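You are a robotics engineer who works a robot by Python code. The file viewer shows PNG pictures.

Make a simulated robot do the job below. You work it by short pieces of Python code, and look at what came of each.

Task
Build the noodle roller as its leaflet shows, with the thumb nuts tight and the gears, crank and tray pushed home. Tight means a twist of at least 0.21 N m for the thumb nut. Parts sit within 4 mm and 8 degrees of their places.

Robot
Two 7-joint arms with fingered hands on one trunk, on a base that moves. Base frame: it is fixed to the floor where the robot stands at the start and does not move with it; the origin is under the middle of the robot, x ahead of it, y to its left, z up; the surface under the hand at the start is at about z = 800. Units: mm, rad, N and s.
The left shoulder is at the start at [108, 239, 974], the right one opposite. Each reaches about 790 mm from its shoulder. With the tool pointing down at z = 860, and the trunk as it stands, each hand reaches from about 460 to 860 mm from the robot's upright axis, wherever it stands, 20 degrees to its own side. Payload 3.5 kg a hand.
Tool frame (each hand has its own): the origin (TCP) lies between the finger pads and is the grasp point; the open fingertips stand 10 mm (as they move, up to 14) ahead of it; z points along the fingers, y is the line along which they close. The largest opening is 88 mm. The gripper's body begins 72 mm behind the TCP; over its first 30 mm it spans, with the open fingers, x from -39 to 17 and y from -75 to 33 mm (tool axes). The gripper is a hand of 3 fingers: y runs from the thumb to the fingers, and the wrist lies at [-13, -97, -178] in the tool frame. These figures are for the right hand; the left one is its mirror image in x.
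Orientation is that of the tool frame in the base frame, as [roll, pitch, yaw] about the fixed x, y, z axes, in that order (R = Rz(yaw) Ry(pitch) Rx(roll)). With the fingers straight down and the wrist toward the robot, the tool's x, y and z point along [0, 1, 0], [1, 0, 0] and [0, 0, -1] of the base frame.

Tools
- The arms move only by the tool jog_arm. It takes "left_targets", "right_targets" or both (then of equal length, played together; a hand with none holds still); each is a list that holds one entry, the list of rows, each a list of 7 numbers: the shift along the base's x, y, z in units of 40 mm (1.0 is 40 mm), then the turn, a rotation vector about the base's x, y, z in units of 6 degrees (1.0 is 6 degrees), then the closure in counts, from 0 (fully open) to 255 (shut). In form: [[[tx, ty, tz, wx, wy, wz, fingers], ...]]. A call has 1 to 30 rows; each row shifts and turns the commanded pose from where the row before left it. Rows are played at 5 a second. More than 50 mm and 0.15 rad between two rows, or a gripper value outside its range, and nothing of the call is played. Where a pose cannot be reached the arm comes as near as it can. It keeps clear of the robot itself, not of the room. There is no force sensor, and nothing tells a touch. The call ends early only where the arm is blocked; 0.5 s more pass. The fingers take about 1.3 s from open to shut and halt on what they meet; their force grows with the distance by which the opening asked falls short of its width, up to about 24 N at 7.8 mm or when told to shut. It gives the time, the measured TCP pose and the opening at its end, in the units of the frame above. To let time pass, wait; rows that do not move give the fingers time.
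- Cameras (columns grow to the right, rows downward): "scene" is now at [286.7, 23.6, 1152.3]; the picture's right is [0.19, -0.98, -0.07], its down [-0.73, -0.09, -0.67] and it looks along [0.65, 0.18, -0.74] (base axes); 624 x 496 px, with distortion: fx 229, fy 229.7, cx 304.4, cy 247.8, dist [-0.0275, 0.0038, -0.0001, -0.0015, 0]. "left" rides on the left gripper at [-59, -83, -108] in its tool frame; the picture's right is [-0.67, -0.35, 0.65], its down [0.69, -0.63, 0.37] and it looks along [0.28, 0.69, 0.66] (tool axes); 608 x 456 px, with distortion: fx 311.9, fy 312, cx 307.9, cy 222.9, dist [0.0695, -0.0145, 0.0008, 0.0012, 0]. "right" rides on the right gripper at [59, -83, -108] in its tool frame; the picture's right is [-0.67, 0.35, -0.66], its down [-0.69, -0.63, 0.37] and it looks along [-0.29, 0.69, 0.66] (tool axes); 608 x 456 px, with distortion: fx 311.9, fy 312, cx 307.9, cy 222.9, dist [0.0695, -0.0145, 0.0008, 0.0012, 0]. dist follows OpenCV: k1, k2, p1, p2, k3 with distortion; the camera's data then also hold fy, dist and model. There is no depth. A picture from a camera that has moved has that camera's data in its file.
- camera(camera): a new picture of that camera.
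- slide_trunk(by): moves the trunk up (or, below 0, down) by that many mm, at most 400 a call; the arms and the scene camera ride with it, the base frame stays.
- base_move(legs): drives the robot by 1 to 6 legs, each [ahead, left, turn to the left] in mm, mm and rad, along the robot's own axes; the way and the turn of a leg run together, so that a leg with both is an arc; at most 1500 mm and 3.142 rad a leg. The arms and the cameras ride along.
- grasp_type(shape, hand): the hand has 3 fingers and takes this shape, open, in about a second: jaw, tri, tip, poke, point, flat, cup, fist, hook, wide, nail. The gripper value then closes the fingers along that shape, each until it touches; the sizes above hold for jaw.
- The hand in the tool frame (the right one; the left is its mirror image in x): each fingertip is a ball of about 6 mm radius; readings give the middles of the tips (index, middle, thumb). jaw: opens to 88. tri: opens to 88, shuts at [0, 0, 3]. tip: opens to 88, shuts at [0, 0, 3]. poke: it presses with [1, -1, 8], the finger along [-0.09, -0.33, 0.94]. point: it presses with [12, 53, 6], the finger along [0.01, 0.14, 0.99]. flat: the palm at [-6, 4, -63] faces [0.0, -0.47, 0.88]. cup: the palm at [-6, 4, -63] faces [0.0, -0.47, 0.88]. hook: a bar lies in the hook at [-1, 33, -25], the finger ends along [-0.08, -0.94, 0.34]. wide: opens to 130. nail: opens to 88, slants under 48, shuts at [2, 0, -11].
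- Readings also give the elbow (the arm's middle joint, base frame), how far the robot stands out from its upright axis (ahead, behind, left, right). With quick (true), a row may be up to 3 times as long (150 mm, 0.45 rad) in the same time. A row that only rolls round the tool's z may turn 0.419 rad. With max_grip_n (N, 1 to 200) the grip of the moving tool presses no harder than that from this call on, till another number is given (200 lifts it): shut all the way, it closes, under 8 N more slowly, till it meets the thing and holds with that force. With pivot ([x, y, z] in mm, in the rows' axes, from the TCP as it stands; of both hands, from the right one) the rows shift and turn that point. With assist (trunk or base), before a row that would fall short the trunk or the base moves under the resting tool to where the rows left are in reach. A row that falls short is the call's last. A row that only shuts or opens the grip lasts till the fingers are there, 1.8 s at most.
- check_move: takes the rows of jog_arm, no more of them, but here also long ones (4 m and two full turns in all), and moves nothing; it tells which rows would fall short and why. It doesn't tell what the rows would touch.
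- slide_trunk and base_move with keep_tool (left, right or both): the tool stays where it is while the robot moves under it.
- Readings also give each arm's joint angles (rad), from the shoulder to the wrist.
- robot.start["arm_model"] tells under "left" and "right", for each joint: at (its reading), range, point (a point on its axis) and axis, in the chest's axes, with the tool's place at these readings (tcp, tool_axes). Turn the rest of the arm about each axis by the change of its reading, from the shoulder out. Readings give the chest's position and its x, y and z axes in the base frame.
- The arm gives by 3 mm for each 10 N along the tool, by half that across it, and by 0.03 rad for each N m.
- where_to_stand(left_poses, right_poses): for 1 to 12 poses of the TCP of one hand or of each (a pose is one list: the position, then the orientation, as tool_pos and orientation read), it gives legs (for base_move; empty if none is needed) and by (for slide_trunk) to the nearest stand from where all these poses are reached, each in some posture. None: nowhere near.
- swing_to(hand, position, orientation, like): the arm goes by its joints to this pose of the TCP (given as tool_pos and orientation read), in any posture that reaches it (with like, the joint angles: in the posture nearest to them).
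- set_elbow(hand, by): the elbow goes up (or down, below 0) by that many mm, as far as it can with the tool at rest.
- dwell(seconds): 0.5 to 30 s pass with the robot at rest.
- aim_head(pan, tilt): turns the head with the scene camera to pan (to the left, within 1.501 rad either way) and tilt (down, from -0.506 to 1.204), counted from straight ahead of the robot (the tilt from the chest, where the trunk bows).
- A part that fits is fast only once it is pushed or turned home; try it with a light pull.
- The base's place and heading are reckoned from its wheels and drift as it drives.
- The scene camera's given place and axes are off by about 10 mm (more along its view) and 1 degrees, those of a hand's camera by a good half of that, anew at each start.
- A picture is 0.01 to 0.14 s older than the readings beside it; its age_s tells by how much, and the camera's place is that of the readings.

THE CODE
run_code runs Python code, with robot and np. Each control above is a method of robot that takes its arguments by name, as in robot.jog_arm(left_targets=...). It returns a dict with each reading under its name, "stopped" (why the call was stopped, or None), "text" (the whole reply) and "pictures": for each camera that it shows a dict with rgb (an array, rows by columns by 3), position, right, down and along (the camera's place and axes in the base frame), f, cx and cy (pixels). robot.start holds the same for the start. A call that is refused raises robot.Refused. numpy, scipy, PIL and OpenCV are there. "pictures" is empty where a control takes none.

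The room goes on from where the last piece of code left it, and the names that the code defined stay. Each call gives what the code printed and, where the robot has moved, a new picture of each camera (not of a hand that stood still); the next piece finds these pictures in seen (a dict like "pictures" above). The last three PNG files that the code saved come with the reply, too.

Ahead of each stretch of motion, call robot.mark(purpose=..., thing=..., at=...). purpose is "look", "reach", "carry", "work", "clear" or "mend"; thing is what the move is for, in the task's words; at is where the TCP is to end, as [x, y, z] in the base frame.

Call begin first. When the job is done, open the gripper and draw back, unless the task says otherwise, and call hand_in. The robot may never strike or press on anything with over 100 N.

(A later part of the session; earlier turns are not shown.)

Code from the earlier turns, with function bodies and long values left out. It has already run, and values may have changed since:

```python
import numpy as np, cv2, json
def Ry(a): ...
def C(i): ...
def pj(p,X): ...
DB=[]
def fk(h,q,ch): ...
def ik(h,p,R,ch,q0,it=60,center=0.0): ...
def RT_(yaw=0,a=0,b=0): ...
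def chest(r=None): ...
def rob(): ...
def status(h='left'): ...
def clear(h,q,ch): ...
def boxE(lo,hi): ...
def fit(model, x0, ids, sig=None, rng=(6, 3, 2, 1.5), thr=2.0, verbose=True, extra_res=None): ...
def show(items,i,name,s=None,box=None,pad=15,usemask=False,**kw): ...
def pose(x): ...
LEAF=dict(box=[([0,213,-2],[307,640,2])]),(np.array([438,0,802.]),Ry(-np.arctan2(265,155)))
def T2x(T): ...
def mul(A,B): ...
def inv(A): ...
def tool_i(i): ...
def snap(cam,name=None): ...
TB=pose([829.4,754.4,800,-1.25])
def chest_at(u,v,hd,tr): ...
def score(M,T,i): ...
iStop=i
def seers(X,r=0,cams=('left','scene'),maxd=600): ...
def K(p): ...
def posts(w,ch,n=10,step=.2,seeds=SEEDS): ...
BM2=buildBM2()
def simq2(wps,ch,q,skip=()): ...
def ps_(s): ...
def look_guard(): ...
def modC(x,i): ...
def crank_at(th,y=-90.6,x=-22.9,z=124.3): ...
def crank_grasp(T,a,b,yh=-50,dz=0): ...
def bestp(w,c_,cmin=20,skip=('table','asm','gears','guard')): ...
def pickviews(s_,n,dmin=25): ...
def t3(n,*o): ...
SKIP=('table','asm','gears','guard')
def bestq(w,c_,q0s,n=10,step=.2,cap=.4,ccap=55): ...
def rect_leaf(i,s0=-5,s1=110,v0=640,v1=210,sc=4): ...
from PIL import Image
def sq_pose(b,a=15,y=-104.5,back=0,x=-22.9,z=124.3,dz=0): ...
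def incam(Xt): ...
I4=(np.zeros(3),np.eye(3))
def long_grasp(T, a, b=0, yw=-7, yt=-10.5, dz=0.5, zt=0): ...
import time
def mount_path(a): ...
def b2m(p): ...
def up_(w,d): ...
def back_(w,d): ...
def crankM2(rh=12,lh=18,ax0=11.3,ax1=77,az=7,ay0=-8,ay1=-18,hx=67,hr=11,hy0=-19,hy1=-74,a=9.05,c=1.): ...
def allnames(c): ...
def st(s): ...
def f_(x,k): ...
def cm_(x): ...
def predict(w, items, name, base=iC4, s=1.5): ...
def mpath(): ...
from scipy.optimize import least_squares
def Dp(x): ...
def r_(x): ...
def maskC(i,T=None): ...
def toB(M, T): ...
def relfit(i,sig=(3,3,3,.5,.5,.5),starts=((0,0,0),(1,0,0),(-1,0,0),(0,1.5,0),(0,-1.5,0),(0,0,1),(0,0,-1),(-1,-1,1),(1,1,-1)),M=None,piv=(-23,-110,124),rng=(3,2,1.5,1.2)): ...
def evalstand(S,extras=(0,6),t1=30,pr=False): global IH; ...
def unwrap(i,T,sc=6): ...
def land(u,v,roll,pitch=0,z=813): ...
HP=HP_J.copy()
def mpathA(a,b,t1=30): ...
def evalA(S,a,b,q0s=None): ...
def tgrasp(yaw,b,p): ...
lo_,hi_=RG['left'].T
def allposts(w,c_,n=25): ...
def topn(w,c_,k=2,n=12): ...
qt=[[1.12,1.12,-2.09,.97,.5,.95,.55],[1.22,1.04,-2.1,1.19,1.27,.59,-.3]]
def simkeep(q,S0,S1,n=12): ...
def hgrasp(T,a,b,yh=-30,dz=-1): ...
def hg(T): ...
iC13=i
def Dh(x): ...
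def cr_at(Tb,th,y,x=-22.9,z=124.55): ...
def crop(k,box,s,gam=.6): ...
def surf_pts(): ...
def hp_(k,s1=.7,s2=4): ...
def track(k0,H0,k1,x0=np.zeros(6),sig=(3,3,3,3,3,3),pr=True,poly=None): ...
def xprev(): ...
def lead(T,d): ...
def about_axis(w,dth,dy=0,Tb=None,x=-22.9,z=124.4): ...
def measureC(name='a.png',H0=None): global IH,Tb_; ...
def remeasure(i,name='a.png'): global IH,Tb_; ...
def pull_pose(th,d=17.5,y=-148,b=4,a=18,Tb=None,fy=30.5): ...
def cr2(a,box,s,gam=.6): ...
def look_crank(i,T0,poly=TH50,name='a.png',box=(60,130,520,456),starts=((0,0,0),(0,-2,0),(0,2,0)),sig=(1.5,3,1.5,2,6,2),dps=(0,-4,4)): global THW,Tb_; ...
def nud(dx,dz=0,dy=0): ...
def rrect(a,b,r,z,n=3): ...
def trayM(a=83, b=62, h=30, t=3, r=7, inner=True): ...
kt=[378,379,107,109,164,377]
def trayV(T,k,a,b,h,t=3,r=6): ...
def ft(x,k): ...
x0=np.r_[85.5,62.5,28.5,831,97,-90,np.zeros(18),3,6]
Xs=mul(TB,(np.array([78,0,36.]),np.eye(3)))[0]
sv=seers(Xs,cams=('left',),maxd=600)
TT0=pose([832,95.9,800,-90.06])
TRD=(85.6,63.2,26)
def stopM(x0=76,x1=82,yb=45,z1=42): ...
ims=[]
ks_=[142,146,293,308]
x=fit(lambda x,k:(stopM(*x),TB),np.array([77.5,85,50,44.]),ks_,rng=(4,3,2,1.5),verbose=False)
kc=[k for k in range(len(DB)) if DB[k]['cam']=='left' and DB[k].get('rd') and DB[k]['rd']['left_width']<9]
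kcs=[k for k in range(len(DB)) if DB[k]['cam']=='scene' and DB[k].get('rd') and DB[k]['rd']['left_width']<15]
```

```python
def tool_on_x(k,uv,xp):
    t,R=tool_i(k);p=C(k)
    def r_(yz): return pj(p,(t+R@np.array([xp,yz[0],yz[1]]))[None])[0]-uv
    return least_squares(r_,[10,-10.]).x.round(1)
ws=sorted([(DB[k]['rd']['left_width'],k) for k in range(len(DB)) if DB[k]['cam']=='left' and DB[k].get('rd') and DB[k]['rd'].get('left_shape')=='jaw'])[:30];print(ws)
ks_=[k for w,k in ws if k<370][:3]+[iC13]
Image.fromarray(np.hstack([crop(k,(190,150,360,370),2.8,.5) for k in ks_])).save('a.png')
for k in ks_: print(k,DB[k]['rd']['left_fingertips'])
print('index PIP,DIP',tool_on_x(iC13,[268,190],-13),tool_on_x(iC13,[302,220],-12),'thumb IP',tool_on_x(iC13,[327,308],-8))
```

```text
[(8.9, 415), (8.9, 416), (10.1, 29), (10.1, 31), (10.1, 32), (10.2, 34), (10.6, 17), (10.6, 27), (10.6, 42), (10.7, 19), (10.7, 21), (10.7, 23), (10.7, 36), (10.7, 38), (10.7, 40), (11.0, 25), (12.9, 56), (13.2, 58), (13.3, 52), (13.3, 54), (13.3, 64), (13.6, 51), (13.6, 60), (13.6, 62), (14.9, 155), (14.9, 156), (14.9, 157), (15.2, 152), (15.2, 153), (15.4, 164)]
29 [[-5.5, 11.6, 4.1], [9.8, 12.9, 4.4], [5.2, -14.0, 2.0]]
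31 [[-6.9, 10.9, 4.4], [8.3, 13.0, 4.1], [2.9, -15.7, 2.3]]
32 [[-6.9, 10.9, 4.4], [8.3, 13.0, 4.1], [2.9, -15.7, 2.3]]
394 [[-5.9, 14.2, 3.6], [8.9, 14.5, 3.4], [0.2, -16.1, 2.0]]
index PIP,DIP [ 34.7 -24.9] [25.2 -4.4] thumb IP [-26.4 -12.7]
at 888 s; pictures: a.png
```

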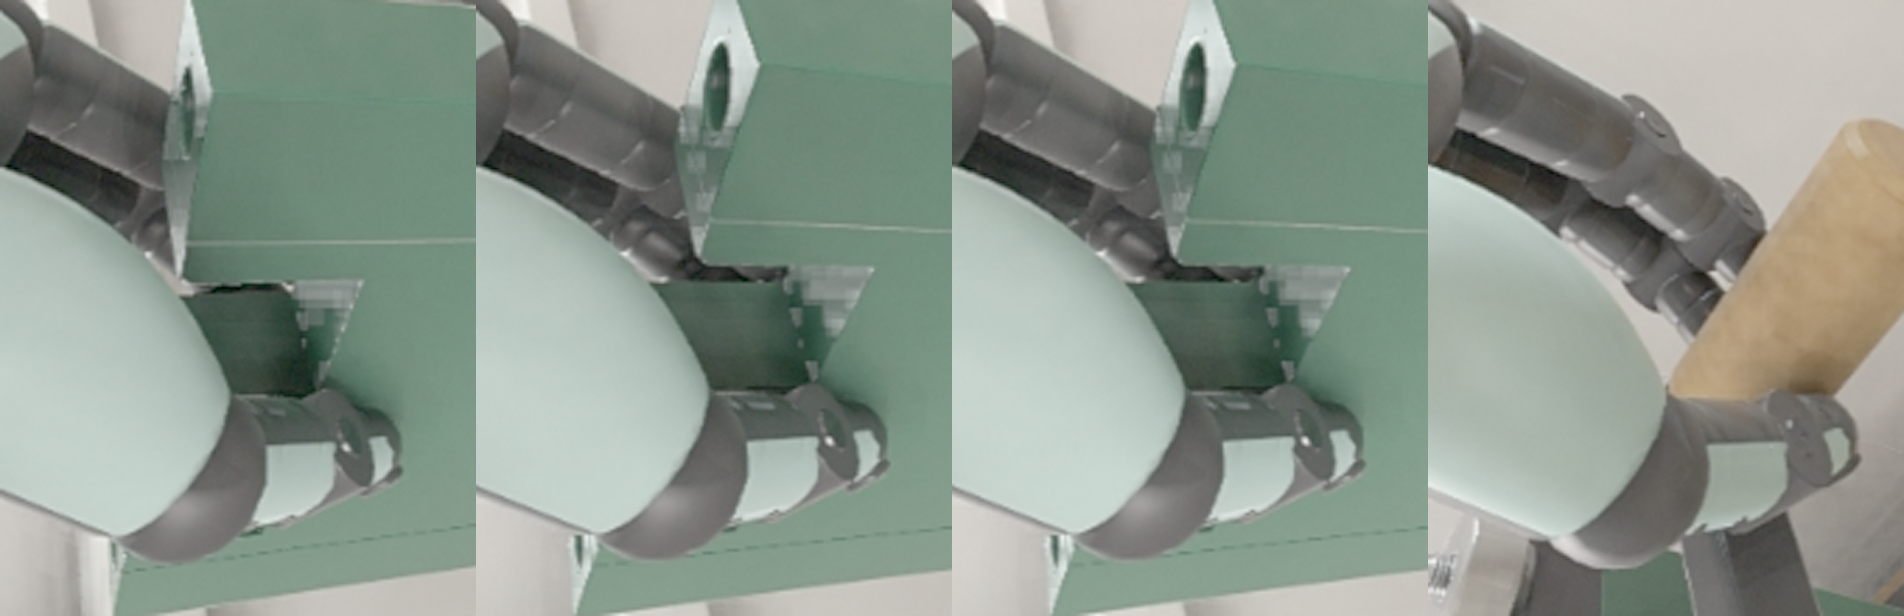

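```python
def tgr(T,a,b,zg=13,yo=0):
    # pinch on the middle of the short wall at the tray's -x end; fingers inside
    R=Ry(np.radians(b))@RT_(0,a,0);return mul(T,(np.array([-TRD[0]+1.4,yo,zg])-R@[1,0,3],R))
def tray_at(xc,z=31.8,y=0,yaw=0,pit=0): return mul(TB,pose([xc,y,z,yaw,pit,0]))
OBS_guard=None
ch=chest();t0=time.time()
for a,b in((0,-20),(10,-20),(-10,-20),(10,-15)):
    print('a,b',a,b,'pick',topn(tgr(TT0,a,b),ch,k=1,n=3))
    for xc,z in((-160,150),(-158,36),(-80,33),(-10,32)): print('    ',xc,z,tgr(tray_at(xc,z),a,b)[0].round(),topn(tgr(tray_at(xc,z),a,b),ch,k=1,n=3))
print(time.time()-t0)
```

```text
a,b 0 -20 pick [(0.5, [1.26, 0.7, -2.33, 0.61, 0.68, 0.95, 0.76], [646.0, 435.0, 1131.0], 0.23, {'leaf': 25})]
     -160 150 [584. 759. 966.] [(0.66, [2.39, 1.71, 1.81, 2.25, -0.46, -1.92, -2.38], [573.0, 707.0, 1341.0], 0.27, {})]
     -158 36 [586. 759. 852.] [(0.79, [2.63, 2.08, 1.81, 1.96, -0.51, -1.67, -2.69], [533.0, 763.0, 1256.0], 0.32, {'leaf': 51})]
     -80 33 [664. 757. 849.] [(1.0, [-0.74, 0.17, 0.87, 1.98, 1.13, -0.7, -0.09], [231.0, 717.0, 1001.0], 0.42, {'leaf': 50})]
     -10 32 [734. 755. 848.] [(1.0, [-0.39, 1.84, -1.08, 1.84, 2.01, 1.13, -0.32], [554.0, 754.0, 1267.0], 0.68, {})]
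a,b 10 -20 pick [(0.84, [1.26, 0.85, -2.1, 0.92, 0.84, 0.6, 0.47], [659.0, 466.0, 1153.0], 0.46, {'leaf': 42})]
     -160 150 [584. 758. 966.] [(0.42, [2.65, 1.7, 1.66, 2.35, 1.65, 1.86, -0.68], [563.0, 711.0, 1353.0], 0.17, {})]
     -158 36 [586. 758. 852.] [(0.62, [-0.88, -0.09, 0.83, 2.18, 0.93, -0.62, -0.16], [159.0, 667.0, 1017.0], 0.28, {'leaf': 31})]
     -80 33 [664. 756. 849.] [(0.8, [-0.83, 0.25, 0.69, 2.06, 0.55, -0.61, 0.39], [228.0, 741.0, 1025.0], 0.32, {'leaf': 40})]
     -10 32 [734. 755. 848.] [(1.0, [-0.74, 0.52, 0.61, 1.9, 0.43, -0.64, 0.69], [302.0, 777.0, 1035.0], 0.41, {'leaf': 59})]
a,b -10 -20 pick []
     -160 150 [584. 759. 966.] [(0.96, [2.5, 1.75, 1.69, 2.13, -0.62, -1.92, -2.2], [564.0, 718.0, 1337.0], 0.39, {})]
     -158 36 [586. 759. 852.] [(1.0, [-0.66, 1.75, -1.19, 2.0, 1.48, 1.66, -0.36], [528.0, 778.0, 1252.0], 0.5, {})]
     -80 33 [664. 758. 849.] [(0.15, [-1.09, 0.68, 0.47, 1.86, 1.27, -0.04, 0.04], [274.0, 822.0, 1134.0], 0.06, {})]
     -10 32 [734. 756. 848.] [(1.0, [-0.75, 0.54, 0.71, 1.71, 1.42, -0.49, -0.11], [306.0, 783.0, 1042.0], 0.4, {})]
a,b 10 -15 pick [(0.98, [1.3, 0.84, -2.11, 0.93, 0.72, 0.5, 0.63], [660.0, 460.0, 1161.0], 0.45, {'leaf': 49})]
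     -160 150 [585. 758. 966.] [(0.13, [-0.95, 2.31, -1.08, 2.46, -0.23, -1.84, -2.47], [592.0, 661.0, 1345.0], 0.05, {})]
     -158 36 [587. 758. 852.] [(0.6, [-0.87, -0.04, 0.84, 2.21, 0.89, -0.76, -0.02], [167.0, 680.0, 1018.0], 0.28, {'leaf': 30})]
     -80 33 [664. 756. 849.] [(0.82, [-0.79, 0.26, 0.74, 2.07, 0.69, -0.79, 0.34], [238.0, 739.0, 1017.0], 0.37, {'leaf': 41})]
     -10 32 [734. 755. 848.] [(1.0, [-0.74, 0.57, 0.62, 1.9, 0.57, -0.75, 0.66], [315.0, 784.0, 1042.0], 0.41, {})]
4.048117160797119
at 888 s; pictures: none, as the robot has not moved
```

```python
TRP=np.array([[x_,y_,z_] for x_ in np.linspace(-85.6,85.6,7) for y_ in np.linspace(-63.2,63.2,5) for z_ in(0,26)])
def boxd(P,lo,hi): return np.linalg.norm(np.maximum(np.maximum(np.array(lo)-P,P-np.array(hi)),0),axis=1).min()
def objclear(T,Pts):
    X=T[0]+Pts@T[1].T;B=(X-TB[0])@TB[1];Lf=(X-LEAF[1][0])@LEAF[1][1]
    return dict(o_asm=round(min(boxd(B,[-70,-165,0],[70,141,168]),boxd(B,[-95,-150,0],[95,150,32]))),o_leaf=round(boxd(Lf,[0,213,-2],[307,640,2])),o_wall=round(975-X[:,0].max()),o_sill=round(boxd(X,[942,-260,1029],[975,711,1051])),o_tab=round(X[:,2].min()-800))
def simpath(Qs,chs,H,Pts,pr=False):
    cl={};tilt=0
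    for q,c_ in zip(Qs,chs):
        t,R,Pp,_=fk('left',q,c_);T=mul((t,R),H);c=dict(clear('left',q,c_),**objclear(T,Pts));tl=np.degrees(np.arccos(T[1][2,2]));tilt=max(tilt,tl)
        if pr: print('   ',t.round(),T2x(T)[3:].round(),{k:v for k,v in c.items() if v<70})
        for k,v in c.items(): cl[k]=min(cl.get(k,999),v)
    return {k:v for k,v in cl.items() if v<70},round(float(tilt))
def qlin(q0,q1,n=12): return [np.array(q0)+(np.array(q1)-q0)*f for f in np.linspace(0,1,n+1)]
def slin(S0,S1,n=12): return [chest_at(*(np.array(S0)+(np.array(S1)-S0)*f)) for f in np.linspace(0,1,n+1)]
SA=list(rob())+[-289];A_T,B_T=10,-18;HT=inv(tgr(I4,A_T,B_T));wp=tgr(TT0,A_T,B_T)
pk=bestq(wp,ch,qt,n=8,step=.1,cap=.3,ccap=45);print(pk);qpk=np.array(pk[1])
for lift in([-20,20,200],[-40,40,230]):
  sl=simq2([up_(wp,[0,0,40]),up_(wp,lift)],ch,qpk);print('lift',ps_(sl))
  for SB in[(50,560,-18,-289),(20,580,-12,-289),(60,540,-24,-289)]:
    cB=chest_at(*SB);print(SB,'drive',simpath([sl['q']]*13,slin(SA,SB),HT,TRP),fk('left',sl['q'],cB)[0].round())
    wt=tgr(tray_at(-166,185),A_T,B_T);out=[]
    for b in allposts(wt,cB,n=3):
        if b[2]<.25: continue
        s=simq2([tgr(tray_at(-162,40),A_T,B_T),tgr(tray_at(-10,32),A_T,B_T)],cB,b[0],skip=SKIP)
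        if s['err']>1 or s['mar']<.25: continue
        cl,tl=simpath(qlin(sl['q'],b[0]),[cB]*13,HT,TRP);out.append((min(list(cl.values())+[40])-tl,b[0].round(2).tolist(),cl,tl,s['cl'],s['mar'],np.abs(np.array(s['Q'])[:,5]).min().round(2)))
    for o in sorted(out,key=lambda o:-o[0])[:2]: print('      ',o)
```

```text
(1.0, [1.28, 0.84, -2.12, 0.92, 0.81, 0.56, 0.52], [659.0, 463.0, 1157.0], 0.45, 45)
lift err 0.0 mar 0.17 j3 tv 0.7 {'leaf': 51, 'table': 2} q [1.9, 1.22, -2.4, 1.53, 0.73, 0.38, 0.78] elb [654.0, 528.0, 1330.0]
(50, 560, -18, -289) drive ({'leaf': 17, 'asm': 57, 'o_asm': 32, 'o_leaf': 65, 'o_sill': 62}, 0) [ 703.  662. 1016.]
(20, 580, -12, -289) drive ({'leaf': 12, 'asm': 62, 'o_asm': 32, 'o_leaf': 58, 'o_sill': 62}, 0) [ 659.  750. 1016.]
       (-9, [0.7, 1.09, -0.71, 2.14, 0.86, -1.81, 1.73], {'leaf': 6, 'o_asm': 0, 'o_leaf': 19}, 9, {'leaf': 23}, 0.38, np.float64(0.98))
       (-10, [0.82, 1.18, -0.87, 2.15, 0.88, -1.75, 1.83], {'leaf': 28, 'o_asm': 0, 'o_leaf': 26}, 10, {'leaf': 23}, 0.37, np.float64(0.96))
(60, 540, -24, -289) drive ({'leaf': 8, 'o_asm': 32, 'o_sill': 63}, 0) [ 720.  573. 1016.]
lift err 0.0 mar 0.07 j3 tv 1.0 {'leaf': 51, 'table': 2} q [2.06, 1.31, -2.5, 1.68, 0.7, 0.33, 0.82] elb [640.0, 555.0, 1357.0]
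(50, 560, -18, -289) drive ({'leaf': 28, 'o_asm': 62, 'o_leaf': 29}, 0) [ 677.  672. 1046.]
(20, 580, -12, -289) drive ({'leaf': 27, 'o_asm': 62, 'o_leaf': 22}, 0) [ 632.  757. 1046.]
       (-8, [0.82, 1.18, -0.87, 2.15, 0.88, -1.75, 1.83], {'leaf': 19, 'o_asm': 0, 'o_leaf': 15}, 8, {'leaf': 23}, 0.37, np.float64(0.96))
       (-9, [0.96, 1.24, -1.05, 2.15, 0.89, -1.7, 1.92], {'leaf': 37, 'o_asm': 0, 'o_leaf': 22}, 9, {'leaf': 23}, 0.37, np.float64(0.95))
(60, 540, -24, -289) drive ({'leaf': 25, 'o_asm': 62, 'o_leaf': 43}, 0) [ 695.  586. 1046.]
at 888 s; pictures: none, as the robot has not moved
```

```python
t0=time.time();out=[]
lifts={}
for lift in([-10,10,190],[-20,0,215],[0,60,200]):
    sl=simq2([up_(wp,[0,0,40]),up_(wp,lift)],ch,qpk);lifts[tuple(lift)]=sl['q'];print(lift,ps_(sl))
for SB in[(-90,600,-8,-289),(-90,560,-18,-289),(-40,590,-10,-289),(-40,560,-18,-289),(-40,620,0,-289),(-20,640,-15,-289)]:
    cB=chest_at(*SB)
    for xc,zt,yw in((-175,185,0),(-190,230,0),(-200,150,0),(-175,290,0)):
        wt=tgr(tray_at(xc,zt,yaw=yw),A_T,B_T)
        for b in posts(wt,cB,n=6,step=.3,seeds=[[.8,1.15,-.85,2.0,.88,-1.6,1.8]]):
            if b[2]<.25: continue
            s=simq2([tgr(tray_at(-162,40),A_T,B_T),tgr(tray_at(-10,32),A_T,B_T)],cB,b[0],skip=SKIP)
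            if s['err']>1 or s['mar']<.25 or min(list(s['cl'].values())+[99])<25: continue
            q6=np.abs(np.array(s['Q'])[:,5]).min()
            for lf,ql in lifts.items():
                for order in('DS','SD'):
                    if order=='DS': cl,tl=simpath([ql]*7+qlin(ql,b[0],8),slin(SA,SB,6)+[cB]*9,HT,TRP)
                    else: cl,tl=simpath(qlin(ql,b[0],8)+[b[0]]*7,[ch]*9+slin(SA,SB,6),HT,TRP)
                    out.append((min(list(cl.values())+[45])-tl*.5,SB,(xc,zt),lf,order,b[0].round(2).tolist(),cl,tl,s['cl'],s['mar'],round(float(q6),2)))
    if time.time()-t0>110: break
for o in sorted(out,key=lambda o:-o[0])[:10]: print(o)
print(time.time()-t0)
```

```text
[-10, 10, 190] err 0.0 mar 0.18 j3 tv 0.7 {'leaf': 51, 'table': 2} q [1.86, 1.17, -2.38, 1.45, 0.73, 0.41, 0.79] elb [657.0, 513.0, 1320.0]
[-20, 0, 215] err 0.0 mar 0.14 j3 tv 0.8 {'leaf': 51, 'table': 2} q [1.95, 1.16, -2.43, 1.5, 0.74, 0.38, 0.84] elb [650.0, 510.0, 1340.0]
[0, 60, 200] err 0.0 mar 0.1 j3 tv 0.7 {'leaf': 51, 'table': 2} q [1.91, 1.28, -2.46, 1.5, 0.62, 0.49, 0.79] elb [652.0, 548.0, 1331.0]
26.104960680007935
at 888 s; pictures: none, as the robot has not moved
```

```python
for SB in[(-90,600,-8,-289),(-40,590,-10,-289),(-40,650,-10,-289),(20,650,-10,-289),(20,700,-20,-289)]:
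    cB=chest_at(*SB);wt=tgr(tray_at(-175,200),A_T,B_T)
    for b in posts(wt,cB,n=4,step=.45,seeds=[[.8,1.15,-.85,2.0,.88,-1.6,1.8]]):
        s=simq2([tgr(tray_at(-162,40),A_T,B_T)],cB,b[0],skip=SKIP);s2=simq2([tgr(tray_at(-10,32),A_T,B_T)],cB,s['q'],skip=SKIP)
        print(SB,b[0].round(2),round(b[2],2),'|',s['err'],s['mar'],s['cl'],'|',s2['err'],s2['mar'],s2['cl'],s2['q'].round(2))
w=tgr(tray_at(-162,40),A_T,B_T);print((w[0]+w[1]@[-59,-83,-108]).round(),(w[0]+w[1]@[13,-97,-178]).round())
```

```text
(-90, 600, -8, -289) [ 1.06  0.9  -0.92  1.64  0.83 -1.52  1.51] 0.87 | 0.0 0.88 {'leaf': 34} | 75.8 0.09 {'leaf': 23} [ 1.34  0.37 -2.38  0.33  1.36 -0.32  1.44]
(-90, 600, -8, -289) [ 1.27  1.   -1.24  1.65  0.9  -1.4   1.67] 0.87 | 0.0 0.88 {'leaf': 34} | 75.6 0.07 {'leaf': 23} [ 1.34  0.37 -2.38  0.33  1.36 -0.32  1.45]
(-90, 600, -8, -289) [ 1.5   1.03 -1.57  1.65  0.94 -1.28  1.81] 0.86 | 0.0 0.87 {'leaf': 34} | 78.2 0.04 {'leaf': 23} [ 1.34  0.37 -2.38  0.33  1.37 -0.32  1.43]
(-90, 600, -8, -289) [ 1.72  1.   -1.9   1.65  0.95 -1.14  1.95] 0.66 | 0.0 0.64 {'leaf': 34} | 92.8 0.03 {'leaf': 23} [ 1.33  0.38 -2.39  0.34  1.45 -0.32  1.38]
(-90, 600, -8, -289) [ 0.9   0.74 -0.62  1.63  0.73 -1.61  1.32] 0.88 | 0.1 0.89 {'leaf': 34} | 76.1 0.09 {'leaf': 23} [ 1.34  0.37 -2.38  0.33  1.36 -0.32  1.44]
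(-90, 600, -8, -289) [ 0.79  0.54 -0.36  1.63  0.59 -1.66  1.1 ] 0.89 | 0.1 0.89 {'leaf': 34} | 71.2 0.13 {'leaf': 23} [ 1.35  0.36 -2.37  0.33  1.33 -0.32  1.47]
(-90, 600, -8, -289) [ 0.74  0.32 -0.12  1.62  0.42 -1.66  0.86] 0.72 | 0.1 0.72 {'leaf': 34} | 122.7 0.21 {'leaf': 23} [ 1.17  0.03  1.58  0.36 -1.75 -0.3   0.47]
(-40, 590, -10, -289) [ 0.95  1.05 -0.88  1.92  0.88 -1.66  1.66] 0.6 | 0.0 0.61 {'leaf': 34} | 0.1 0.19 {'leaf': 23} [ 1.2   0.34 -1.19  0.22  0.59 -0.47  1.09]
(-40, 590, -10, -289) [ 1.18  1.15 -1.2   1.92  0.92 -1.55  1.81] 0.59 | 0.0 0.6 {'leaf': 34} | 0.1 0.19 {'leaf': 23} [ 1.22  0.34 -1.42  0.23  0.76 -0.46  1.15]
(-40, 590, -10, -289) [ 1.43  1.19 -1.52  1.93  0.93 -1.44  1.94] 0.59 | 0.0 0.6 {'leaf': 34} | 0.0 0.19 {'leaf': 23} [ 1.25  0.34 -1.67  0.22  0.94 -0.43  1.19]
(-40, 590, -10, -289) [ 1.67  1.17 -1.85  1.92  0.92 -1.32  2.07] 0.59 | 0.0 0.6 {'leaf': 34} | 0.1 0.19 {'leaf': 23} [ 1.27  0.34 -1.91  0.22  1.13 -0.4   1.24]
(-40, 590, -10, -289) [ 0.77  0.88 -0.59  1.91  0.81 -1.76  1.48] 0.61 | 0.0 0.62 {'leaf': 34} | 0.1 0.18 {'leaf': 23} [ 1.18  0.32 -0.97  0.22  0.43 -0.48  1.03]
(-40, 590, -10, -289) [ 0.65  0.66 -0.35  1.9   0.69 -1.83  1.26] 0.61 | 0.1 0.62 {'leaf': 34} | 0.1 0.18 {'leaf': 23} [ 1.16  0.31 -0.75  0.21  0.27 -0.48  0.97]
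(-40, 590, -10, -289) [ 0.6   0.42 -0.14  1.89  0.54 -1.84  1.  ] 0.62 | 0.0 0.63 {'leaf': 34} | 0.1 0.17 {'leaf': 23} [ 1.15  0.28 -0.52  0.2   0.09 -0.48  0.91]
(-40, 650, -10, -289) [ 1.03  0.88 -0.92  1.85  0.89 -1.81  1.74] 0.66 | 0.1 0.67 {'leaf': 34} | 34.0 0.02 {'leaf': 23} [ 1.26  0.19 -2.3   0.05  1.66 -0.45  1.13]
(-40, 650, -10, -289) [ 1.25  0.98 -1.23  1.86  0.97 -1.69  1.9 ] 0.66 | 0.0 0.67 {'leaf': 34} | 36.5 0.02 {'leaf': 23} [ 1.24  0.17 -2.24  0.05  1.64 -0.45  1.08]
(-40, 650, -10, -289) [ 1.49  1.02 -1.55  1.86  1.   -1.56  2.04] 0.65 | 0.0 0.66 {'leaf': 34} | 35.4 0.02 {'leaf': 23} [ 1.25  0.18 -2.31  0.05  1.69 -0.45  1.11]
(-40, 650, -10, -289) [ 1.73  0.99 -1.87  1.86  1.02 -1.41  2.17] 0.66 | 0.0 0.63 {'leaf': 34} | 36.4 0.02 {'leaf': 23} [ 1.27  0.2  -2.41  0.07  1.75 -0.45  1.16]
(-40, 650, -10, -289) [ 0.86  0.71 -0.65  1.84  0.78 -1.89  1.55] 0.67 | 0.1 0.68 {'leaf': 34} | 18.8 0.1 {'leaf': 23} [ 1.4   0.27 -2.47  0.39  1.37 -0.44  1.62]
(-40, 650, -10, -289) [ 0.74  0.5  -0.42  1.83  0.62 -1.92  1.31] 0.68 | 0.1 0.69 {'leaf': 34} | 77.7 0.13 {'leaf': 23} [ 1.31  0.22 -2.33  0.18  1.51 -0.44  1.32]
(-40, 650, -10, -289) [ 0.67  0.28 -0.22  1.83  0.43 -1.89  1.05] 0.69 | 0.1 0.69 {'leaf': 34} | 16.7 0.02 {'leaf': 18} [ 1.26  0.17 -1.69  0.05  0.96 -0.45  1.21]
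(20, 650, -10, -289) [ 0.96  0.91 -0.91  2.09  0.98 -2.04  1.93] 0.43 | 0.0 0.43 {'leaf': 34} | 0.0 0.77 {'leaf': 23} [ 1.1   0.55 -1.25  0.96  0.48 -1.01  1.61]
(20, 650, -10, -289) [ 1.19  1.02 -1.2   2.1   1.04 -1.92  2.09] 0.42 | 0.0 0.43 {'leaf': 34} | 0.0 0.77 {'leaf': 23} [ 1.19  0.57 -1.47  0.96  0.57 -0.98  1.73]
(20, 650, -10, -289) [ 1.45  1.06 -1.51  2.1   1.06 -1.79  2.22] 0.41 | 0.0 0.42 {'leaf': 34} | 0.0 0.73 {'leaf': 23} [ 1.29  0.57 -1.7   0.96  0.66 -0.93  1.86]
(20, 650, -10, -289) [ 1.7   1.04 -1.83  2.1   1.07 -1.64  2.34] 0.42 | 0.0 0.42 {'leaf': 34} | 0.0 0.55 {'leaf': 23} [ 1.4   0.54 -1.95  0.96  0.75 -0.87  2.  ]
(20, 650, -10, -289) [ 0.78  0.74 -0.66  2.08  0.87 -2.12  1.73] 0.43 | 0.0 0.44 {'leaf': 34} | 0.0 0.78 {'leaf': 23} [ 1.01  0.51 -1.05  0.96  0.39 -1.03  1.49]
(20, 650, -10, -289) [ 0.65  0.53 -0.46  2.07  0.7  -2.14  1.48] 0.44 | 0.0 0.45 {'leaf': 34} | 0.0 0.79 {'leaf': 23} [ 0.94  0.46 -0.85  0.95  0.29 -1.04  1.36]
(20, 650, -10, -289) [ 0.57  0.31 -0.29  2.07  0.51 -2.09  1.2 ] 0.45 | 0.1 0.46 {'leaf': 34} | 0.0 0.78 {'leaf': 23} [ 0.87  0.38 -0.63  0.95  0.18 -1.03  1.22]
(20, 700, -20, -289) [ 0.9   0.96 -0.87  2.17  1.1  -2.28  2.16] 0.35 | 0.0 0.36 {'leaf': 34} | 0.0 0.69 {'leaf': 23} [ 1.02  0.71 -1.23  1.15  0.53 -1.2   1.78]
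(20, 700, -20, -289) [ 1.13  1.08 -1.15  2.17  1.17 -2.15  2.3 ] 0.34 | 0.0 0.35 {'leaf': 34} | 0.0 0.69 {'leaf': 23} [ 1.13  0.73 -1.44  1.15  0.61 -1.17  1.9 ]
(20, 700, -20, -289) [ 1.38  1.13 -1.47  2.18  1.19 -2.01  2.41] 0.34 | 0.1 0.34 {'leaf': 34} | 0.0 0.57 {'leaf': 23} [ 1.25  0.74 -1.67  1.15  0.69 -1.12  2.02]
(20, 700, -20, -289) [ 1.65  1.12 -1.78  2.18  1.19 -1.85  2.5 ] 0.34 | 0.0 0.35 {'leaf': 34} | 0.0 0.42 {'leaf': 23} [ 1.37  0.71 -1.91  1.15  0.76 -1.06  2.15]
(20, 700, -20, -289) [ 0.72  0.79 -0.62  2.16  0.98 -2.36  1.96] 0.36 | 0.0 0.37 {'leaf': 34} | 0.0 0.7 {'leaf': 23} [ 0.94  0.67 -1.06  1.15  0.45 -1.22  1.68]
(20, 700, -20, -289) [ 0.6   0.58 -0.44  2.15  0.8  -2.36  1.71] 0.36 | 0.0 0.37 {'leaf': 34} | 0.0 0.7 {'leaf': 23} [ 0.86  0.62 -0.88  1.14  0.37 -1.23  1.57]
(20, 700, -20, -289) [ 0.53  0.38 -0.29  2.14  0.58 -2.29  1.43] 0.37 | 0.0 0.38 {'leaf': 34} | 0.0 0.71 {'leaf': 23} [ 0.79  0.54 -0.68  1.14  0.26 -1.23  1.43]
[472. 684. 921.] [435. 743. 995.]
at 888 s; pictures: none, as the robot has not moved
```

```python
import inspect, time
status()
print(HT, SA if 'SA' in globals() else None)
print(wp)
```

```text
left tcp [798.5  614.4  861.93] ang [-2.29 20.16  4.51] w 44.4 q [1.038, 1.772, -1.834, 1.906, 0.883, -1.025, 1.906] elb [ 603.  705. 1266.] rob [174.85 373.58 -41.97] tr [-289.0, 165.0] t 888.3  
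(array([-5.67, 76.06, 40.8 ]), array([[-0.05,  0.98,  0.17],
       [ 0.95,  0.  ,  0.31],
       [ 0.3 ,  0.17, -0.94]])) [np.float64(174.85135177564126), np.float64(373.5828638027739), np.float64(-41.9678664806543), -289]
(array([830.58, 180.96, 815.64]), array([[ 0.98, -0.  ,  0.17],
       [ 0.05, -0.95, -0.3 ],
       [ 0.17,  0.31, -0.94]]))
at 888 s; pictures: none, as the robot has not moved
```

```python
import io
js=snap('scene');jl=snap('left');print(js,jl)
```

```text
425 426
at 888 s; pictures: none, as the robot has not moved
```

```python
Image.fromarray(crop(js,(0,0,624,496),2.5,.8)).save('a.png')
Image.fromarray(crop(jl,(0,0,608,456),2,.8)).save('b.png')
print(HP)
print(TRP.shape, TRP.min(0),TRP.max(0))
print(lo_,hi_)
```

```text
[[  -5.     28.      3.      7.  ]
 [  -5.83   33.6    -6.      7.  ]
 [  -6.67   39.2   -15.      7.  ]
 [  -7.5    44.8   -24.      7.  ]
 [  -7.5    44.8   -24.      9.5 ]
 [  -8.33   39.2   -36.67    9.5 ]
 [  -9.17   33.6   -49.33    9.5 ]
 [ -10.     28.    -62.      9.5 ]
 [   9.     28.      3.      7.  ]
 [   9.67   33.6    -6.      7.  ]
 [  10.33   39.2   -15.      7.  ]
 [  11.     44.8   -24.      7.  ]
 [  11.     44.8   -24.      9.5 ]
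 [  11.67   39.2   -36.67    9.5 ]
 [  12.33   33.6   -49.33    9.5 ]
 [  13.     28.    -62.      9.5 ]
 [   0.    -28.      2.      8.  ]
 [   0.67  -31.6   -10.33    8.  ]
 [   1.33  -35.2   -22.67    8.  ]
 [   2.    -38.8   -35.      8.  ]
 [   2.    -34.6   -40.     19.  ]
 [   1.    -29.8   -57.5    19.  ]
 [   0.    -25.    -75.     19.  ]
 [  -3.     17.    -74.     17.  ]
 [  -3.      0.25  -83.5    17.  ]
 [  -3.    -16.5   -93.     17.  ]
 [  -3.    -33.25 -102.5    17.  ]
 [  -3.    -50.   -112.     17.  ]
 [  22.     17.    -74.     17.  ]
 [  22.      0.25  -83.5    17.  ]
 [  22.    -16.5   -93.     17.  ]
 [  22.    -33.25 -102.5    17.  ]
 [  22.    -50.   -112.     17.  ]
 [  11.    -55.   -125.     36.  ]
 [  12.    -76.   -151.5    36.  ]
 [  13.    -97.   -178.     36.  ]
 [ -59.    -83.   -108.     20.  ]
 [ -35.    -75.   -135.     20.  ]]
(70, 3) [-85.6 -63.2   0. ] [85.6 63.2 26. ]
[-1.15 -0.4  -2.57  0.03 -2.86 -2.86 -3.  ] [2.97 2.57 2.57 2.51 2.86 2.86 3.  ]
at 888 s; pictures: a.png, b.png
```

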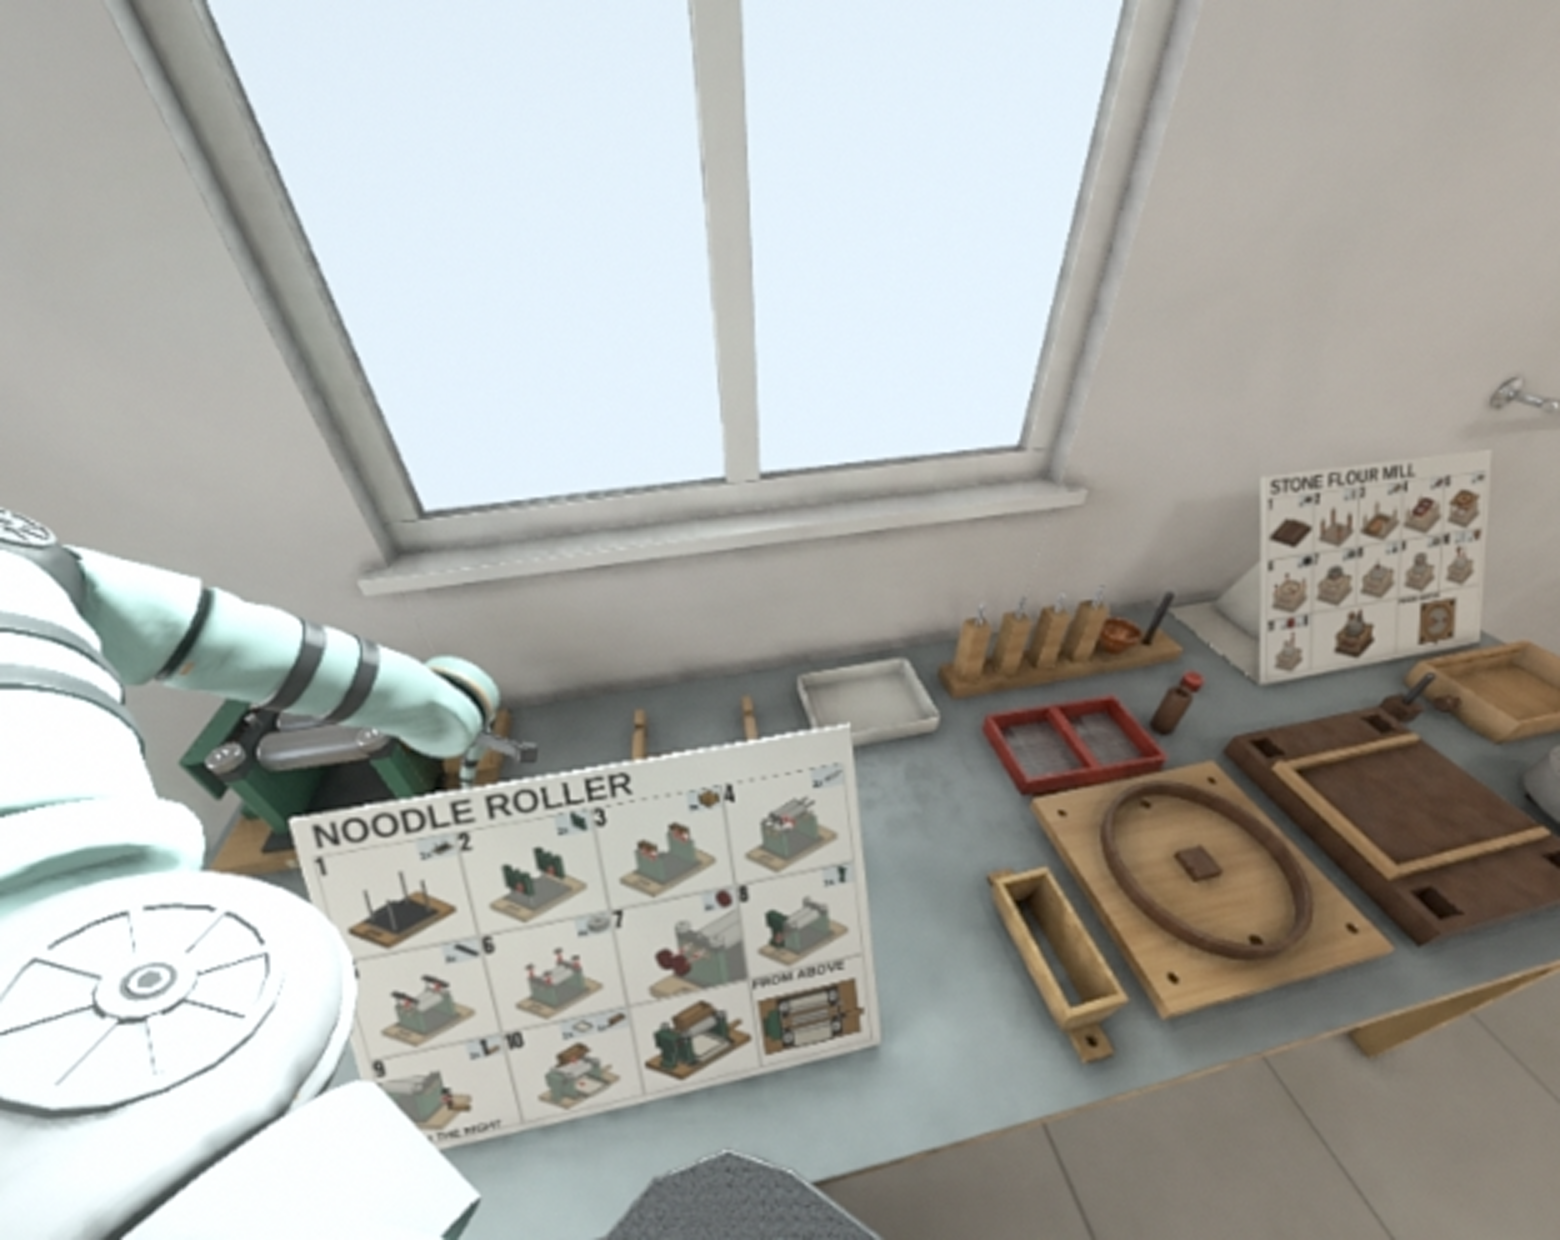

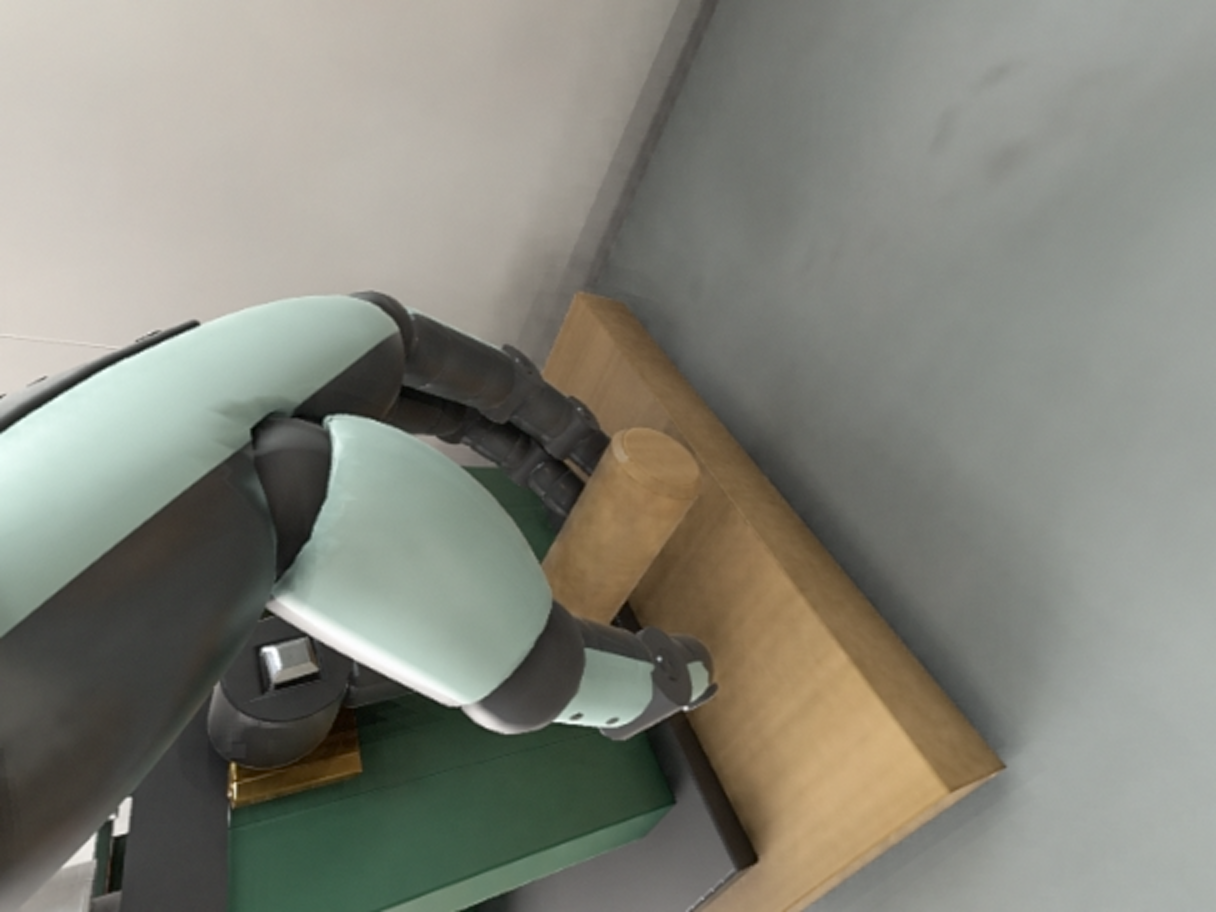

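```python
ch0=chest_at(*SA)
print(qpk.round(2), clear('left',qpk,ch0))
res=[]
t0=time.time()
for a_ in (10,4):
    wp_=tgr(TT0,a_,-18);H_=mul(inv(wp_),TT0)
    q_,e=ik('left',wp_[0],wp_[1],ch0,qpk,it=60)
    for lift in (200,230):
        s=simq2([up_(wp_,lift)],ch0,q_);ql=s['q']
        print(a_,lift,q_.round(2),ps_(s))
        for S1 in ([20,640,-15,-289],[20,700,-20,-289],[20,600,-12,-289]):
            Ss=slin(SA,S1,10) 
            print('   ',S1,simpath([ql]*len(Ss),Ss,H_,TRP),fk('left',ql,chest_at(*S1))[0].round())
print(time.time()-t0)
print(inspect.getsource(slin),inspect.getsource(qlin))
```

```text
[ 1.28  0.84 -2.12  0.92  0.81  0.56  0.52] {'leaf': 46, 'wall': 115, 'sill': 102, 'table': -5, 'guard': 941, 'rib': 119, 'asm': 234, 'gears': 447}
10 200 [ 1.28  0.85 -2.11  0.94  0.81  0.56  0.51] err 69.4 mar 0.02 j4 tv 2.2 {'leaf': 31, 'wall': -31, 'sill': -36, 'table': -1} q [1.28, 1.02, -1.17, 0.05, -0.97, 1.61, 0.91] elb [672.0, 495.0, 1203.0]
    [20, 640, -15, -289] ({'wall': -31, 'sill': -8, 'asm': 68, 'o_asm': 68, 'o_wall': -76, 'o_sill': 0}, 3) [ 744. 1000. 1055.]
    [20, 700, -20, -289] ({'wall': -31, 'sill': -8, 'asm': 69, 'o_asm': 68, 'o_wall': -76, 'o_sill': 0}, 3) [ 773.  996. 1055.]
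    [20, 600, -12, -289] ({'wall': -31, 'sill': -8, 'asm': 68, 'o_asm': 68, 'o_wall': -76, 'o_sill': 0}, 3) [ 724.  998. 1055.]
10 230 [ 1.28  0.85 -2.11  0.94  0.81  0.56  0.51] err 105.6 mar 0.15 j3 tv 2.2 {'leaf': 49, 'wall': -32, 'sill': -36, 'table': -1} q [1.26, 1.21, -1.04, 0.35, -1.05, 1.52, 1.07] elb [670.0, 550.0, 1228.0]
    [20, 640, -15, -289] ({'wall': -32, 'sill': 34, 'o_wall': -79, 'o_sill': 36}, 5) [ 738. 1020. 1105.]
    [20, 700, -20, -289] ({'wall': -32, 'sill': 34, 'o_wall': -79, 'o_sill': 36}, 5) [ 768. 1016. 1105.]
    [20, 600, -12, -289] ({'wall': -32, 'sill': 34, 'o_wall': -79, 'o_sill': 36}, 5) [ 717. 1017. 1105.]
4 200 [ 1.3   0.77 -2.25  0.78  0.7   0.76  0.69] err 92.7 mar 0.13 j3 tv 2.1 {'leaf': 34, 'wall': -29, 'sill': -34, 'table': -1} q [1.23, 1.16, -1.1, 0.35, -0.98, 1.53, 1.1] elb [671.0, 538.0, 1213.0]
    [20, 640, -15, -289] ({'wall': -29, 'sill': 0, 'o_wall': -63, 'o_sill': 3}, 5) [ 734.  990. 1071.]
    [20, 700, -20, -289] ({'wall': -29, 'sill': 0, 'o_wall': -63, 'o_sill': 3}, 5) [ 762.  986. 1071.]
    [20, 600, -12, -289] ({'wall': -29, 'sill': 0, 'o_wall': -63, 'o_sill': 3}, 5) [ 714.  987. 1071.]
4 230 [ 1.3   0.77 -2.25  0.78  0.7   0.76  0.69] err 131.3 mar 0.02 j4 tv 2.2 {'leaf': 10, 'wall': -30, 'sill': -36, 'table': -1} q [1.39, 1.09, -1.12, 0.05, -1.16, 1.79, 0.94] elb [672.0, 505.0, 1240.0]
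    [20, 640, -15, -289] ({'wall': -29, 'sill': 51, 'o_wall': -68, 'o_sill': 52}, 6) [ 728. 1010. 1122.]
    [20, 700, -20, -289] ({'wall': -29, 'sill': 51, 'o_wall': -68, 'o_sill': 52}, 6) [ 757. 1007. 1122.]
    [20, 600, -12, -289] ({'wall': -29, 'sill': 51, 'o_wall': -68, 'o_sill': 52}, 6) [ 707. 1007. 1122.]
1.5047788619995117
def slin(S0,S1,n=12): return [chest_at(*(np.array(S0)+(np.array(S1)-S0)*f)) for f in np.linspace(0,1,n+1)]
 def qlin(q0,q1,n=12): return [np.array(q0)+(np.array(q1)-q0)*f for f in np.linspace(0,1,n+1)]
at 888 s; pictures: none, as the robot has not moved
```

```python
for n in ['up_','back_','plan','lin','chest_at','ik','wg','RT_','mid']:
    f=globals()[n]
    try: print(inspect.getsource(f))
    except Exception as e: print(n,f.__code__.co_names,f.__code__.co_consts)
print(up_(wp,200),wp)
```

```text
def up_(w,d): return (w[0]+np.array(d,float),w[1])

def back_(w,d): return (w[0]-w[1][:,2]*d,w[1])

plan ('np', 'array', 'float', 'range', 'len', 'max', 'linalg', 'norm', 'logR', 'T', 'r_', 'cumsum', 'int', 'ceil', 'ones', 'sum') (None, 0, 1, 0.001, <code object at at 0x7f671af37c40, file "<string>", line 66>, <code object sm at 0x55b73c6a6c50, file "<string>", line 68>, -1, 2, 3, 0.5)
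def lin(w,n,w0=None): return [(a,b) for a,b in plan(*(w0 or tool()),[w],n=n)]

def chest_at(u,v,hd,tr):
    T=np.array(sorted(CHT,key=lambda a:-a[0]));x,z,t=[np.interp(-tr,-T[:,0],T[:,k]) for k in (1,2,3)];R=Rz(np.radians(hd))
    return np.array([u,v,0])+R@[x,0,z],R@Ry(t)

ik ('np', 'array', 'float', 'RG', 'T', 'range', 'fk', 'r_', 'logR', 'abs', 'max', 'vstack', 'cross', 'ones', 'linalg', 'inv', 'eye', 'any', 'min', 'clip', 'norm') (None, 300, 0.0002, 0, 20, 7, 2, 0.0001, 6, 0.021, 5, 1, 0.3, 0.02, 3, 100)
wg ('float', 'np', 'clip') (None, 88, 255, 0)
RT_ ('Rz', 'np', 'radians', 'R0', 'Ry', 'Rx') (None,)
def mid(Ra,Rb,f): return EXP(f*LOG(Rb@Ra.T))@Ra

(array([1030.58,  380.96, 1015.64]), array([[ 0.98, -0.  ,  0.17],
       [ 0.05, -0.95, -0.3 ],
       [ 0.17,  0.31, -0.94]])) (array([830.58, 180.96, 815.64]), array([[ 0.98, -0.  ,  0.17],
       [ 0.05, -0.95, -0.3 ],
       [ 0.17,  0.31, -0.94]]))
at 888 s; pictures: none, as the robot has not moved
```

```python
for a_ in (10,4):
    wp_=tgr(TT0,a_,-18);H_=mul(inv(wp_),TT0)
    q_,e=ik('left',wp_[0],wp_[1],ch0,qpk,it=60)
    for lift in ((0,0,200),(-20,0,200),(-30,20,200)):
        s=simq2([up_(wp_,lift)],ch0,q_);ql=s['q']
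        print(a_,lift,q_.round(2),ps_(s))
        for S1 in ([20,640,-15,-289],[20,700,-20,-289],[20,600,-12,-289]):
            Ss=slin(SA,S1,10) 
            print('   ',S1,simpath([ql]*len(Ss),Ss,H_,TRP),fk('left',ql,chest_at(*S1))[0].round())
```

```text
10 (0, 0, 200) [ 1.28  0.85 -2.11  0.94  0.81  0.56  0.51] err 0.0 mar 0.15 j3 tv 0.7 {'leaf': 52, 'table': 2} q [1.88, 1.12, -2.42, 1.4, 0.7, 0.45, 0.84] elb [657.0, 499.0, 1325.0]
    [20, 640, -15, -289] ({'leaf': 38, 'asm': 44, 'o_asm': 32, 'o_sill': 46}, 0) [ 692.  766. 1016.]
    [20, 700, -20, -289] ({'leaf': 46, 'asm': 41, 'o_asm': 32, 'o_sill': 47}, 0) [ 700.  767. 1016.]
    [20, 600, -12, -289] ({'leaf': 31, 'asm': 47, 'o_asm': 32, 'o_sill': 44}, 0) [ 684.  761. 1016.]
10 (-20, 0, 200) [ 1.28  0.85 -2.11  0.94  0.81  0.56  0.51] err 0.0 mar 0.18 j3 tv 0.7 {'leaf': 52, 'table': 2} q [1.9, 1.16, -2.38, 1.5, 0.76, 0.36, 0.79] elb [656.0, 511.0, 1329.0]
    [20, 640, -15, -289] ({'leaf': 19, 'asm': 58, 'o_asm': 32, 'o_leaf': 67, 'o_sill': 66}, 0) [ 674.  757. 1016.]
    [20, 700, -20, -289] ({'leaf': 28, 'asm': 55, 'o_asm': 32, 'o_sill': 67}, 0) [ 682.  759. 1016.]
    [20, 600, -12, -289] ({'leaf': 12, 'asm': 61, 'o_asm': 32, 'o_leaf': 60, 'o_sill': 64}, 0) [ 667.  751. 1016.]
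10 (-30, 20, 200) [ 1.28  0.85 -2.11  0.94  0.81  0.56  0.51] err 0.0 mar 0.19 j3 tv 0.8 {'leaf': 53, 'table': 2} q [1.91, 1.24, -2.38, 1.59, 0.77, 0.33, 0.75] elb [654.0, 534.0, 1332.0]
    [20, 640, -15, -289] ({'leaf': 17, 'asm': 68, 'o_asm': 32, 'o_leaf': 57}, 0) [ 656.  770. 1016.]
    [20, 700, -20, -289] ({'leaf': 21, 'asm': 64, 'o_asm': 32, 'o_leaf': 60}, 0) [ 665.  774. 1016.]
    [20, 600, -12, -289] ({'leaf': 14, 'o_asm': 32, 'o_leaf': 52}, 0) [ 648.  763. 1016.]
4 (0, 0, 200) [ 1.3   0.77 -2.25  0.78  0.7   0.76  0.69] err 0.1 mar 0.08 j3 tv 0.7 {'leaf': 47, 'table': 2} q [1.88, 1.07, -2.49, 1.29, 0.6, 0.64, 0.96] elb [657.0, 484.0, 1323.0]
    [20, 640, -15, -289] ({'leaf': 50, 'asm': 44, 'o_asm': 32, 'o_sill': 46}, 0) [ 692.  766. 1016.]
    [20, 700, -20, -289] ({'leaf': 58, 'asm': 41, 'o_asm': 32, 'o_sill': 47}, 0) [ 700.  767. 1016.]
    [20, 600, -12, -289] ({'leaf': 44, 'asm': 47, 'o_asm': 32, 'o_sill': 44}, 0) [ 684.  761. 1016.]
4 (-20, 0, 200) [ 1.3   0.77 -2.25  0.78  0.7   0.76  0.69] err 0.1 mar 0.1 j3 tv 0.7 {'leaf': 48, 'table': 2} q [1.91, 1.1, -2.47, 1.4, 0.64, 0.55, 0.93] elb [655.0, 494.0, 1330.0]
    [20, 640, -15, -289] ({'leaf': 32, 'asm': 58, 'o_asm': 32, 'o_leaf': 67, 'o_sill': 66}, 0) [ 674.  757. 1016.]
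    [20, 700, -20, -289] ({'leaf': 40, 'asm': 55, 'o_asm': 32, 'o_sill': 67}, 0) [ 682.  759. 1016.]
    [20, 600, -12, -289] ({'leaf': 25, 'asm': 61, 'o_asm': 32, 'o_leaf': 60, 'o_sill': 64}, 0) [ 667.  751. 1016.]
4 (-30, 20, 200) [ 1.3   0.77 -2.25  0.78  0.7   0.76  0.69] err 0.1 mar 0.09 j3 tv 0.8 {'leaf': 48, 'table': 2} q [1.93, 1.18, -2.47, 1.5, 0.64, 0.52, 0.89] elb [653.0, 516.0, 1336.0]
    [20, 640, -15, -289] ({'leaf': 29, 'asm': 67, 'o_asm': 32, 'o_leaf': 57}, 0) [ 656.  770. 1016.]
    [20, 700, -20, -289] ({'leaf': 33, 'asm': 64, 'o_asm': 32, 'o_leaf': 60}, 0) [ 665.  774. 1016.]
    [20, 600, -12, -289] ({'leaf': 25, 'o_asm': 32, 'o_leaf': 52}, 0) [ 648.  763. 1016.]
at 888 s; pictures: none, as the robot has not moved
```

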